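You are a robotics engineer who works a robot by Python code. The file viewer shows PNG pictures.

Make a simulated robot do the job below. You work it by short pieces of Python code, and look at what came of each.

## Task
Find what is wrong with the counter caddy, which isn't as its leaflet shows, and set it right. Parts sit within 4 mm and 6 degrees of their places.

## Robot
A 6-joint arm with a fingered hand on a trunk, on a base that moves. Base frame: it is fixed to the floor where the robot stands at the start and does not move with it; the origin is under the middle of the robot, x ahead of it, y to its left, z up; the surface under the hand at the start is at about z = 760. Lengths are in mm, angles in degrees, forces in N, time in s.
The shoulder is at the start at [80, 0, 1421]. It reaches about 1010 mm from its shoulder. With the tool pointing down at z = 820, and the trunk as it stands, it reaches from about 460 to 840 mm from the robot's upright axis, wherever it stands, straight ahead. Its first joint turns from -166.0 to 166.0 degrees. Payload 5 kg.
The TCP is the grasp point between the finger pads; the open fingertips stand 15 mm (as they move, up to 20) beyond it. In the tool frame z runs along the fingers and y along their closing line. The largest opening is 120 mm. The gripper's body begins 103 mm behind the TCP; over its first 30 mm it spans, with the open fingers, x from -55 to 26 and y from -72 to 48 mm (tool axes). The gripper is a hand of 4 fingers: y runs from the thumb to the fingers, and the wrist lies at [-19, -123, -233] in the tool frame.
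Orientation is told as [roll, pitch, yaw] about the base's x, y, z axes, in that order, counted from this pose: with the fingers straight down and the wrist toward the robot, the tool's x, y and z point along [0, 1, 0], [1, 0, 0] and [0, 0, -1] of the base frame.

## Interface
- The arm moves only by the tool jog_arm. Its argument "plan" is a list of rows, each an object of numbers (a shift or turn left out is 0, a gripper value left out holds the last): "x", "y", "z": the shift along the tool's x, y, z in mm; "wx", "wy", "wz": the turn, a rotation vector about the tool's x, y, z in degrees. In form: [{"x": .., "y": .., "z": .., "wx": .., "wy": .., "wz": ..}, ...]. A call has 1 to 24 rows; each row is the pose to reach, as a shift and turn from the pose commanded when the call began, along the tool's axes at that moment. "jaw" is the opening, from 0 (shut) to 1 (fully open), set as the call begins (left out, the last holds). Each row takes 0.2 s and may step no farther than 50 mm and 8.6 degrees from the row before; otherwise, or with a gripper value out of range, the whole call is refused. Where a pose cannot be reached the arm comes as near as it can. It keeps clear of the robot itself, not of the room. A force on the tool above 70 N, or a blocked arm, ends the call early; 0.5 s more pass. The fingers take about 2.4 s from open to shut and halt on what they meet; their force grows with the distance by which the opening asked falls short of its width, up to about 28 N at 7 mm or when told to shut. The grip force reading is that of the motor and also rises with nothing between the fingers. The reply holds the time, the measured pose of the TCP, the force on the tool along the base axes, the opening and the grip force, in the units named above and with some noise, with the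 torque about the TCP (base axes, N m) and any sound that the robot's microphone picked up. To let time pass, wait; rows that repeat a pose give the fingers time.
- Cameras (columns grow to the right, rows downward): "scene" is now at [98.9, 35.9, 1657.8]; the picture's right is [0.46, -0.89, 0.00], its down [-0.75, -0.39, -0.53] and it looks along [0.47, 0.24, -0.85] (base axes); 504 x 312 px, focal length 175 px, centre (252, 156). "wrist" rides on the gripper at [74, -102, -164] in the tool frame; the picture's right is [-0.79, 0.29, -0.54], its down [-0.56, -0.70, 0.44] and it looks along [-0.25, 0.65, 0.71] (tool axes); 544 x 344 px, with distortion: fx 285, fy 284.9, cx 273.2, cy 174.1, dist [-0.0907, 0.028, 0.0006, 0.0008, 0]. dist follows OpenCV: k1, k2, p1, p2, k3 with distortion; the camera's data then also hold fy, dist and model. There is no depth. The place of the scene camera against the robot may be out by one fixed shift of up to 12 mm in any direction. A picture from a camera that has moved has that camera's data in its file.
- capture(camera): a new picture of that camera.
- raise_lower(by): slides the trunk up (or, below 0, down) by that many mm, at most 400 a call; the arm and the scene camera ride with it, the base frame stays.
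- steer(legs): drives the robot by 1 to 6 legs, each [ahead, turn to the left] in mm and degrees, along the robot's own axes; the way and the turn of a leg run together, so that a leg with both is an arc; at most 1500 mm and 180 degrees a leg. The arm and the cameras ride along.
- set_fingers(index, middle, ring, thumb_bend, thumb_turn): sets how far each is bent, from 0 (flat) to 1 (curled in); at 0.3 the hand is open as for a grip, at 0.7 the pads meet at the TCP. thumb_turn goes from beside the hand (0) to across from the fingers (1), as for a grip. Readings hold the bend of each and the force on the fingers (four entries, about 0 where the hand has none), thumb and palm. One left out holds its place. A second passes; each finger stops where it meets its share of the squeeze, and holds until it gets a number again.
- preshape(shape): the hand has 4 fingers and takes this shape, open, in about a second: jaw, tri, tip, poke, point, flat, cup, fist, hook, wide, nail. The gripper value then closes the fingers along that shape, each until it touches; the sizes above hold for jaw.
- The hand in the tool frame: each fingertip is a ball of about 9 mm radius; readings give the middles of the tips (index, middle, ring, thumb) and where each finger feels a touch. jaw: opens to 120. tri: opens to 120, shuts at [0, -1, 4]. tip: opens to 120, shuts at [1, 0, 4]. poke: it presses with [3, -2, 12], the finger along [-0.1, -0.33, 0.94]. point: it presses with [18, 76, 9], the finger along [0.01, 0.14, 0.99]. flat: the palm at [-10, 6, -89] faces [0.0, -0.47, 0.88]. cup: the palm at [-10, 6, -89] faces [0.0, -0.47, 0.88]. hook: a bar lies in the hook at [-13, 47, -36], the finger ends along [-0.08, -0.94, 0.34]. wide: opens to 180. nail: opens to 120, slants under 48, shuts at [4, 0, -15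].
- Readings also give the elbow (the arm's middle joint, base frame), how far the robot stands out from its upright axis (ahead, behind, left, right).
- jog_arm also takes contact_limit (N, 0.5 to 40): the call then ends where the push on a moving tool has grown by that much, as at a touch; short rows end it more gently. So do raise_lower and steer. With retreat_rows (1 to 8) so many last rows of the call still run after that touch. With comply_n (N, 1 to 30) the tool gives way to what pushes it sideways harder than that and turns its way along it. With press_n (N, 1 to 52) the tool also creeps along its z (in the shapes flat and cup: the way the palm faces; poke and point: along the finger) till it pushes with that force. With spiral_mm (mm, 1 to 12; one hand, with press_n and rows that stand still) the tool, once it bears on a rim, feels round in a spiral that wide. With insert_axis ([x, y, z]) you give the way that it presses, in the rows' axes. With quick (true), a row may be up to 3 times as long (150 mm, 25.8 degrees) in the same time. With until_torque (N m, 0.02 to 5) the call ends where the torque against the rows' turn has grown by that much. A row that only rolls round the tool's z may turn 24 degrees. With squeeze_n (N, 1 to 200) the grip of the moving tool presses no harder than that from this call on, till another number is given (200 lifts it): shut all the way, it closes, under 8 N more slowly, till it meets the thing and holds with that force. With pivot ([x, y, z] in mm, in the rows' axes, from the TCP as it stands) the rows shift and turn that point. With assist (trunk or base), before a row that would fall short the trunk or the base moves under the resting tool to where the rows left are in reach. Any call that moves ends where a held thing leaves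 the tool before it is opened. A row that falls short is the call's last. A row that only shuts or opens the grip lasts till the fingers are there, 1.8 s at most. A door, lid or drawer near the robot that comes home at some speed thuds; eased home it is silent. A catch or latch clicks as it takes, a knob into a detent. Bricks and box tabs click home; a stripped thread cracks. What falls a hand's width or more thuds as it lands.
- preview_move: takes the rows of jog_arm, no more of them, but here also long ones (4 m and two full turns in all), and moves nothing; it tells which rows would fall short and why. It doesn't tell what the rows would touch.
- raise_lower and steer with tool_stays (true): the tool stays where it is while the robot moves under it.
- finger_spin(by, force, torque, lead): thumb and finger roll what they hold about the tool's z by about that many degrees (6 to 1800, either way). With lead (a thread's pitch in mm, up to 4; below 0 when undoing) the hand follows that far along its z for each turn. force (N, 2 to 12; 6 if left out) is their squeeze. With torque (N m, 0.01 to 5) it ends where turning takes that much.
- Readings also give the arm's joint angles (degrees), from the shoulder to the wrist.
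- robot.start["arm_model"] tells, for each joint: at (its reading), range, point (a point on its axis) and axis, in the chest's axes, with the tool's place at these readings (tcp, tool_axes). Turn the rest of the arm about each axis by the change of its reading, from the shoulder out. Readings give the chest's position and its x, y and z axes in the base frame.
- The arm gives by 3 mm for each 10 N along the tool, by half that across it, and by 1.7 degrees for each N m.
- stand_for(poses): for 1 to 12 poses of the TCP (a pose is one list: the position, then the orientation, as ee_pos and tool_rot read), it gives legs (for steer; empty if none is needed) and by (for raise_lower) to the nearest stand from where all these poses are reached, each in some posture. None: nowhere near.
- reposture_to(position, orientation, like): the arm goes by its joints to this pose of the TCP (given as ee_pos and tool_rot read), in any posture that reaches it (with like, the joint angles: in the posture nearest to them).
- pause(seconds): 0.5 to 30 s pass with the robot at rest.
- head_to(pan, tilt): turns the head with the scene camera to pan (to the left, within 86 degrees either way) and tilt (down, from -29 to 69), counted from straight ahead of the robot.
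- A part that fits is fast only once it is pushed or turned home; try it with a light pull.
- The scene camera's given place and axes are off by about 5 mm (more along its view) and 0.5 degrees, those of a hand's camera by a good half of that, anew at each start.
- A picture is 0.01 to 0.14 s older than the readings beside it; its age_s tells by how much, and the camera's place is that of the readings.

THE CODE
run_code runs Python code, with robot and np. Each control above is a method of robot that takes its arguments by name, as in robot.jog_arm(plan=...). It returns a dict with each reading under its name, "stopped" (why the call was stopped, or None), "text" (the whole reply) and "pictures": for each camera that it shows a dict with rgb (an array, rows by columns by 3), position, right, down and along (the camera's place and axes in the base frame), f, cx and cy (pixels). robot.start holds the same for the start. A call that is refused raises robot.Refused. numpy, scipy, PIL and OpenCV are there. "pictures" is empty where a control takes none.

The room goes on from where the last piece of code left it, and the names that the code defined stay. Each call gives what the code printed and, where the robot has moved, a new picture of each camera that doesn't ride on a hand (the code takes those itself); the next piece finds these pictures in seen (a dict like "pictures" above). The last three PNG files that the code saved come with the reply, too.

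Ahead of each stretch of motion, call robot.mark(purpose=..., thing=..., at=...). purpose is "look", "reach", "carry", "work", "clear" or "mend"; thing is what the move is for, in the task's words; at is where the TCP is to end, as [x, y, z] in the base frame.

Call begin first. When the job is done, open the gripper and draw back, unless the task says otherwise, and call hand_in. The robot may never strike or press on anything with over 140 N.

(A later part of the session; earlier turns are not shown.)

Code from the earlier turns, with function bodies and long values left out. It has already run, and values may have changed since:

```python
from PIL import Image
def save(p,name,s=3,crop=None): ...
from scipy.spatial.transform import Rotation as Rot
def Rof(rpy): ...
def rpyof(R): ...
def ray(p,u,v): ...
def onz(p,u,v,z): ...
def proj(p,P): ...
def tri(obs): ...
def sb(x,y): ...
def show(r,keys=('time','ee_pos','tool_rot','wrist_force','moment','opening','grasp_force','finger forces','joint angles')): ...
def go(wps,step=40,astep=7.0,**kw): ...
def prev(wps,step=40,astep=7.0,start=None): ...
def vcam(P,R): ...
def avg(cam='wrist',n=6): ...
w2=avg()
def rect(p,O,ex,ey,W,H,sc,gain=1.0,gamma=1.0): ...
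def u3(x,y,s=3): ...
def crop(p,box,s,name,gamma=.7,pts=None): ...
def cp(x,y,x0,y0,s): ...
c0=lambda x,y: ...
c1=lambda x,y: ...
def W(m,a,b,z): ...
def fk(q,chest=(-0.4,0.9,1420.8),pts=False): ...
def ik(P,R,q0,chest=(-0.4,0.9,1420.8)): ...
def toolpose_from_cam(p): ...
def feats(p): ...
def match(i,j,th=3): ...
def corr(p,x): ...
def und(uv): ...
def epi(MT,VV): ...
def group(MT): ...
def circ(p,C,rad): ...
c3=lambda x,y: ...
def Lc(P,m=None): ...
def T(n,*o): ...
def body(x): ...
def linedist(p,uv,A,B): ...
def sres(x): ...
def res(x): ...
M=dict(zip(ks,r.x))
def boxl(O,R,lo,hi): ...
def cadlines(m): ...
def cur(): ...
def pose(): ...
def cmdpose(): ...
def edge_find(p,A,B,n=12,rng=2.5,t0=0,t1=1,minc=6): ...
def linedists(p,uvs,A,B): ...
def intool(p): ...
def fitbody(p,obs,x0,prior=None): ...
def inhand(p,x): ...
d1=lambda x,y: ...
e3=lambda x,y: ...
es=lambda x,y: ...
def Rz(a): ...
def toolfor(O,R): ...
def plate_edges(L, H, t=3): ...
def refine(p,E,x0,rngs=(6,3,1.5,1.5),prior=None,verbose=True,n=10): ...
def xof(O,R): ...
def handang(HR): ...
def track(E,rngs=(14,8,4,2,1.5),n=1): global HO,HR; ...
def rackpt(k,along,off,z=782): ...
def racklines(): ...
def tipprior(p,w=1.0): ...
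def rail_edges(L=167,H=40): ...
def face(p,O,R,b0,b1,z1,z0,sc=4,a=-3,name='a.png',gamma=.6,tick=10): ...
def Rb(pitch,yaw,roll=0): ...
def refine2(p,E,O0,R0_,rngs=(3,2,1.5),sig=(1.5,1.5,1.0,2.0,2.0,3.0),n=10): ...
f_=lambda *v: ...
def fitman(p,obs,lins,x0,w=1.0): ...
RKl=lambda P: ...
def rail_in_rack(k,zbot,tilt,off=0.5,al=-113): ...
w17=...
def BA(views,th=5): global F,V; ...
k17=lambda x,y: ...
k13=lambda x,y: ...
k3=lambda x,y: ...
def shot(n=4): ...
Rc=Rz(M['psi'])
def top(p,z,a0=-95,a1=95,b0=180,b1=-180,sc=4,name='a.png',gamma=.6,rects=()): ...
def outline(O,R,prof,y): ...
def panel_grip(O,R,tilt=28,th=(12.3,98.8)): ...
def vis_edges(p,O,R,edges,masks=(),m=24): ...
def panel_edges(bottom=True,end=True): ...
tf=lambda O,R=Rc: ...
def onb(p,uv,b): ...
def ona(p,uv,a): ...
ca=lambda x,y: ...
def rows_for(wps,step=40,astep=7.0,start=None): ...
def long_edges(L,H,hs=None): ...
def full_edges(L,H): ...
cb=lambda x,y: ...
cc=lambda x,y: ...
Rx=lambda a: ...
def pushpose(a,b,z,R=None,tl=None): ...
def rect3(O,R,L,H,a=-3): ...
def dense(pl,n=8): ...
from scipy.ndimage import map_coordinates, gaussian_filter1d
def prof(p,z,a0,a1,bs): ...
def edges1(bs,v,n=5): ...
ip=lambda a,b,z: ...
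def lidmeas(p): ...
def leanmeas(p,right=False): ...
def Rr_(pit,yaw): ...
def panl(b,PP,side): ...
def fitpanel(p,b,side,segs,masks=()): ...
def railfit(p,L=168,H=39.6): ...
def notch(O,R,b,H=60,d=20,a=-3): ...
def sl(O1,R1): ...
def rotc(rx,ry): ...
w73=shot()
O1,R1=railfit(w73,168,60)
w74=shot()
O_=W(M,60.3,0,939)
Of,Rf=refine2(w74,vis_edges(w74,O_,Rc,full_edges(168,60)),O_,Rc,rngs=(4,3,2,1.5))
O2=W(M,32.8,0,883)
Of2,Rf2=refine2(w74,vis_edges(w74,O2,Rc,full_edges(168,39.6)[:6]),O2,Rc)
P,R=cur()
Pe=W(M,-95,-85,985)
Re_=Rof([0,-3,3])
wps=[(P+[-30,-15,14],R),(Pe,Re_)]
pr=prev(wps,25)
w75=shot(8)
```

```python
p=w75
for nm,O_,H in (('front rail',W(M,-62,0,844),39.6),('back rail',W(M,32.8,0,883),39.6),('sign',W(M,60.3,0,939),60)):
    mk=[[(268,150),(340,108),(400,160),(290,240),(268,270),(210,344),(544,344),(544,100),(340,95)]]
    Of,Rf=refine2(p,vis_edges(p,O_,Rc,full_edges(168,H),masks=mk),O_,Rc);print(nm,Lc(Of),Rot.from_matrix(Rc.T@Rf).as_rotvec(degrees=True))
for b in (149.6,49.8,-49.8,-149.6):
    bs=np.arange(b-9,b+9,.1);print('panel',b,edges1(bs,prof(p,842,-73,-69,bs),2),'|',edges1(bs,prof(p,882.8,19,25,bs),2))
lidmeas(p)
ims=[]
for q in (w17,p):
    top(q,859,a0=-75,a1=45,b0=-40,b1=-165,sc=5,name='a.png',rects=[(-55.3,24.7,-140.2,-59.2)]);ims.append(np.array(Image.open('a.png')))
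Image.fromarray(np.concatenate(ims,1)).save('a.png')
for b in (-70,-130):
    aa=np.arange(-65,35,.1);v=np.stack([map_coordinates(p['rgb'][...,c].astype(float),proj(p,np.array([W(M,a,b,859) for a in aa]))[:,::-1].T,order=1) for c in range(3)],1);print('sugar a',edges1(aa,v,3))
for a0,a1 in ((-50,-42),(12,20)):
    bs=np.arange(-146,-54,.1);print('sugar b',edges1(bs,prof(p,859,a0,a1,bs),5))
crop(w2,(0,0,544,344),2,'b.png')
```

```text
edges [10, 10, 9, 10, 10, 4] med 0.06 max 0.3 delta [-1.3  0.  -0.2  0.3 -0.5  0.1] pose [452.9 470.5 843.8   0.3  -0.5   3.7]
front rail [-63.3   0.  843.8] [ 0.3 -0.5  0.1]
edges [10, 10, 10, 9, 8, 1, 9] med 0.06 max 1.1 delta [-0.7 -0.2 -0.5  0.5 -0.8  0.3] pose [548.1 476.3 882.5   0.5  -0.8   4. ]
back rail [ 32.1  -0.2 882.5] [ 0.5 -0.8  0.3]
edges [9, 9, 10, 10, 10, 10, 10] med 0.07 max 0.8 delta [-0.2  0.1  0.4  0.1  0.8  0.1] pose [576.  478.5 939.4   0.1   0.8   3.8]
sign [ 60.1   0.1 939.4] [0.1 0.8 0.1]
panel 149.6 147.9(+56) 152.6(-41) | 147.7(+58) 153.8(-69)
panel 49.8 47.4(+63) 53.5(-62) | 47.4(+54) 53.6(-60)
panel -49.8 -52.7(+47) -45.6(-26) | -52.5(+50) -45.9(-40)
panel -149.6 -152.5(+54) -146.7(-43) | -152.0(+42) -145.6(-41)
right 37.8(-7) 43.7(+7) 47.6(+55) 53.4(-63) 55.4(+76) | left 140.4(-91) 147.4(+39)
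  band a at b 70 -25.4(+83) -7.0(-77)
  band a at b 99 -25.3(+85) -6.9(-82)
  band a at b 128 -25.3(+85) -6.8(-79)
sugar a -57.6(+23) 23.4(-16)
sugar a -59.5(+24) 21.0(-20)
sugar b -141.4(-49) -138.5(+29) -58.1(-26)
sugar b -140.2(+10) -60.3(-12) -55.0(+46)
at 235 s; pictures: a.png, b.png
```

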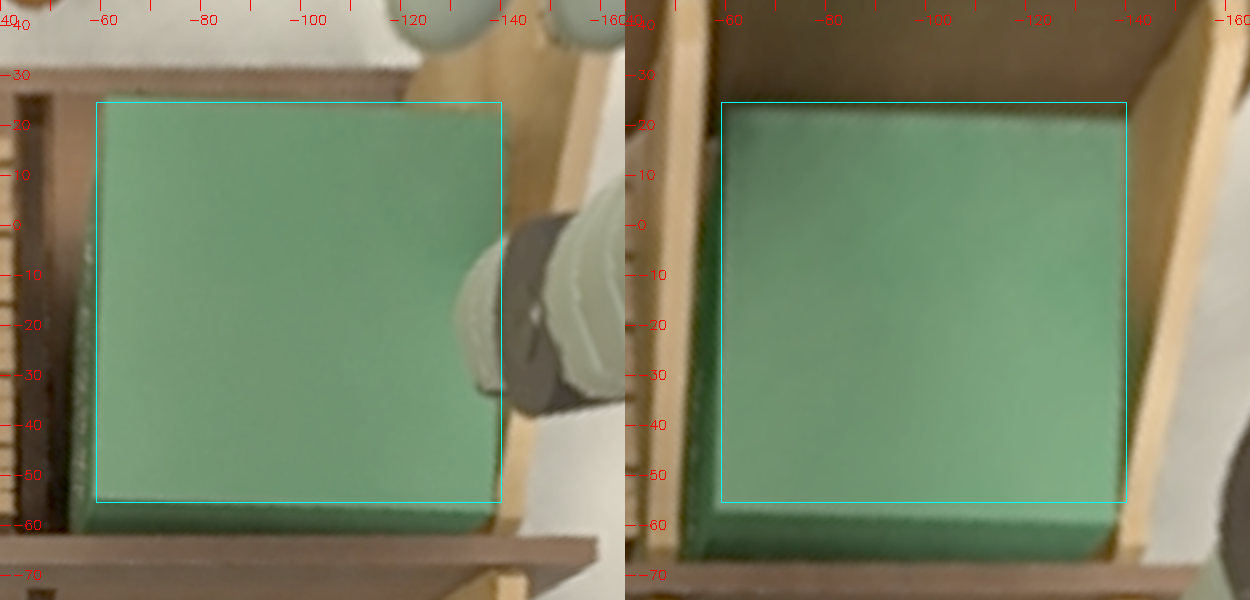

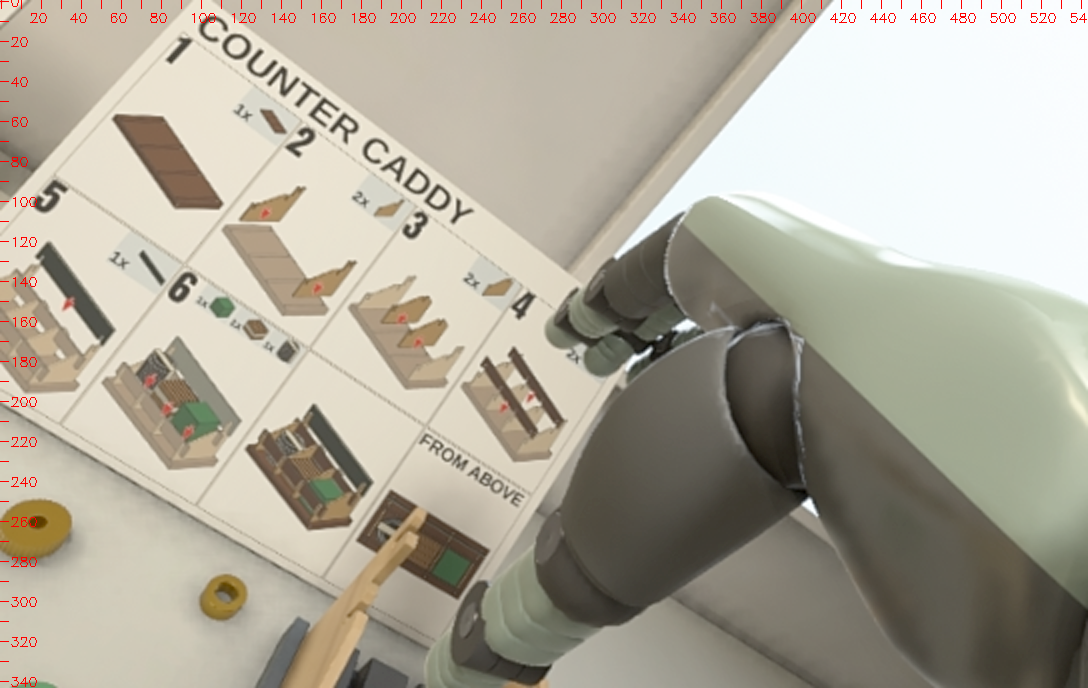

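Request:
hand_in()

```text
Handed in.
```

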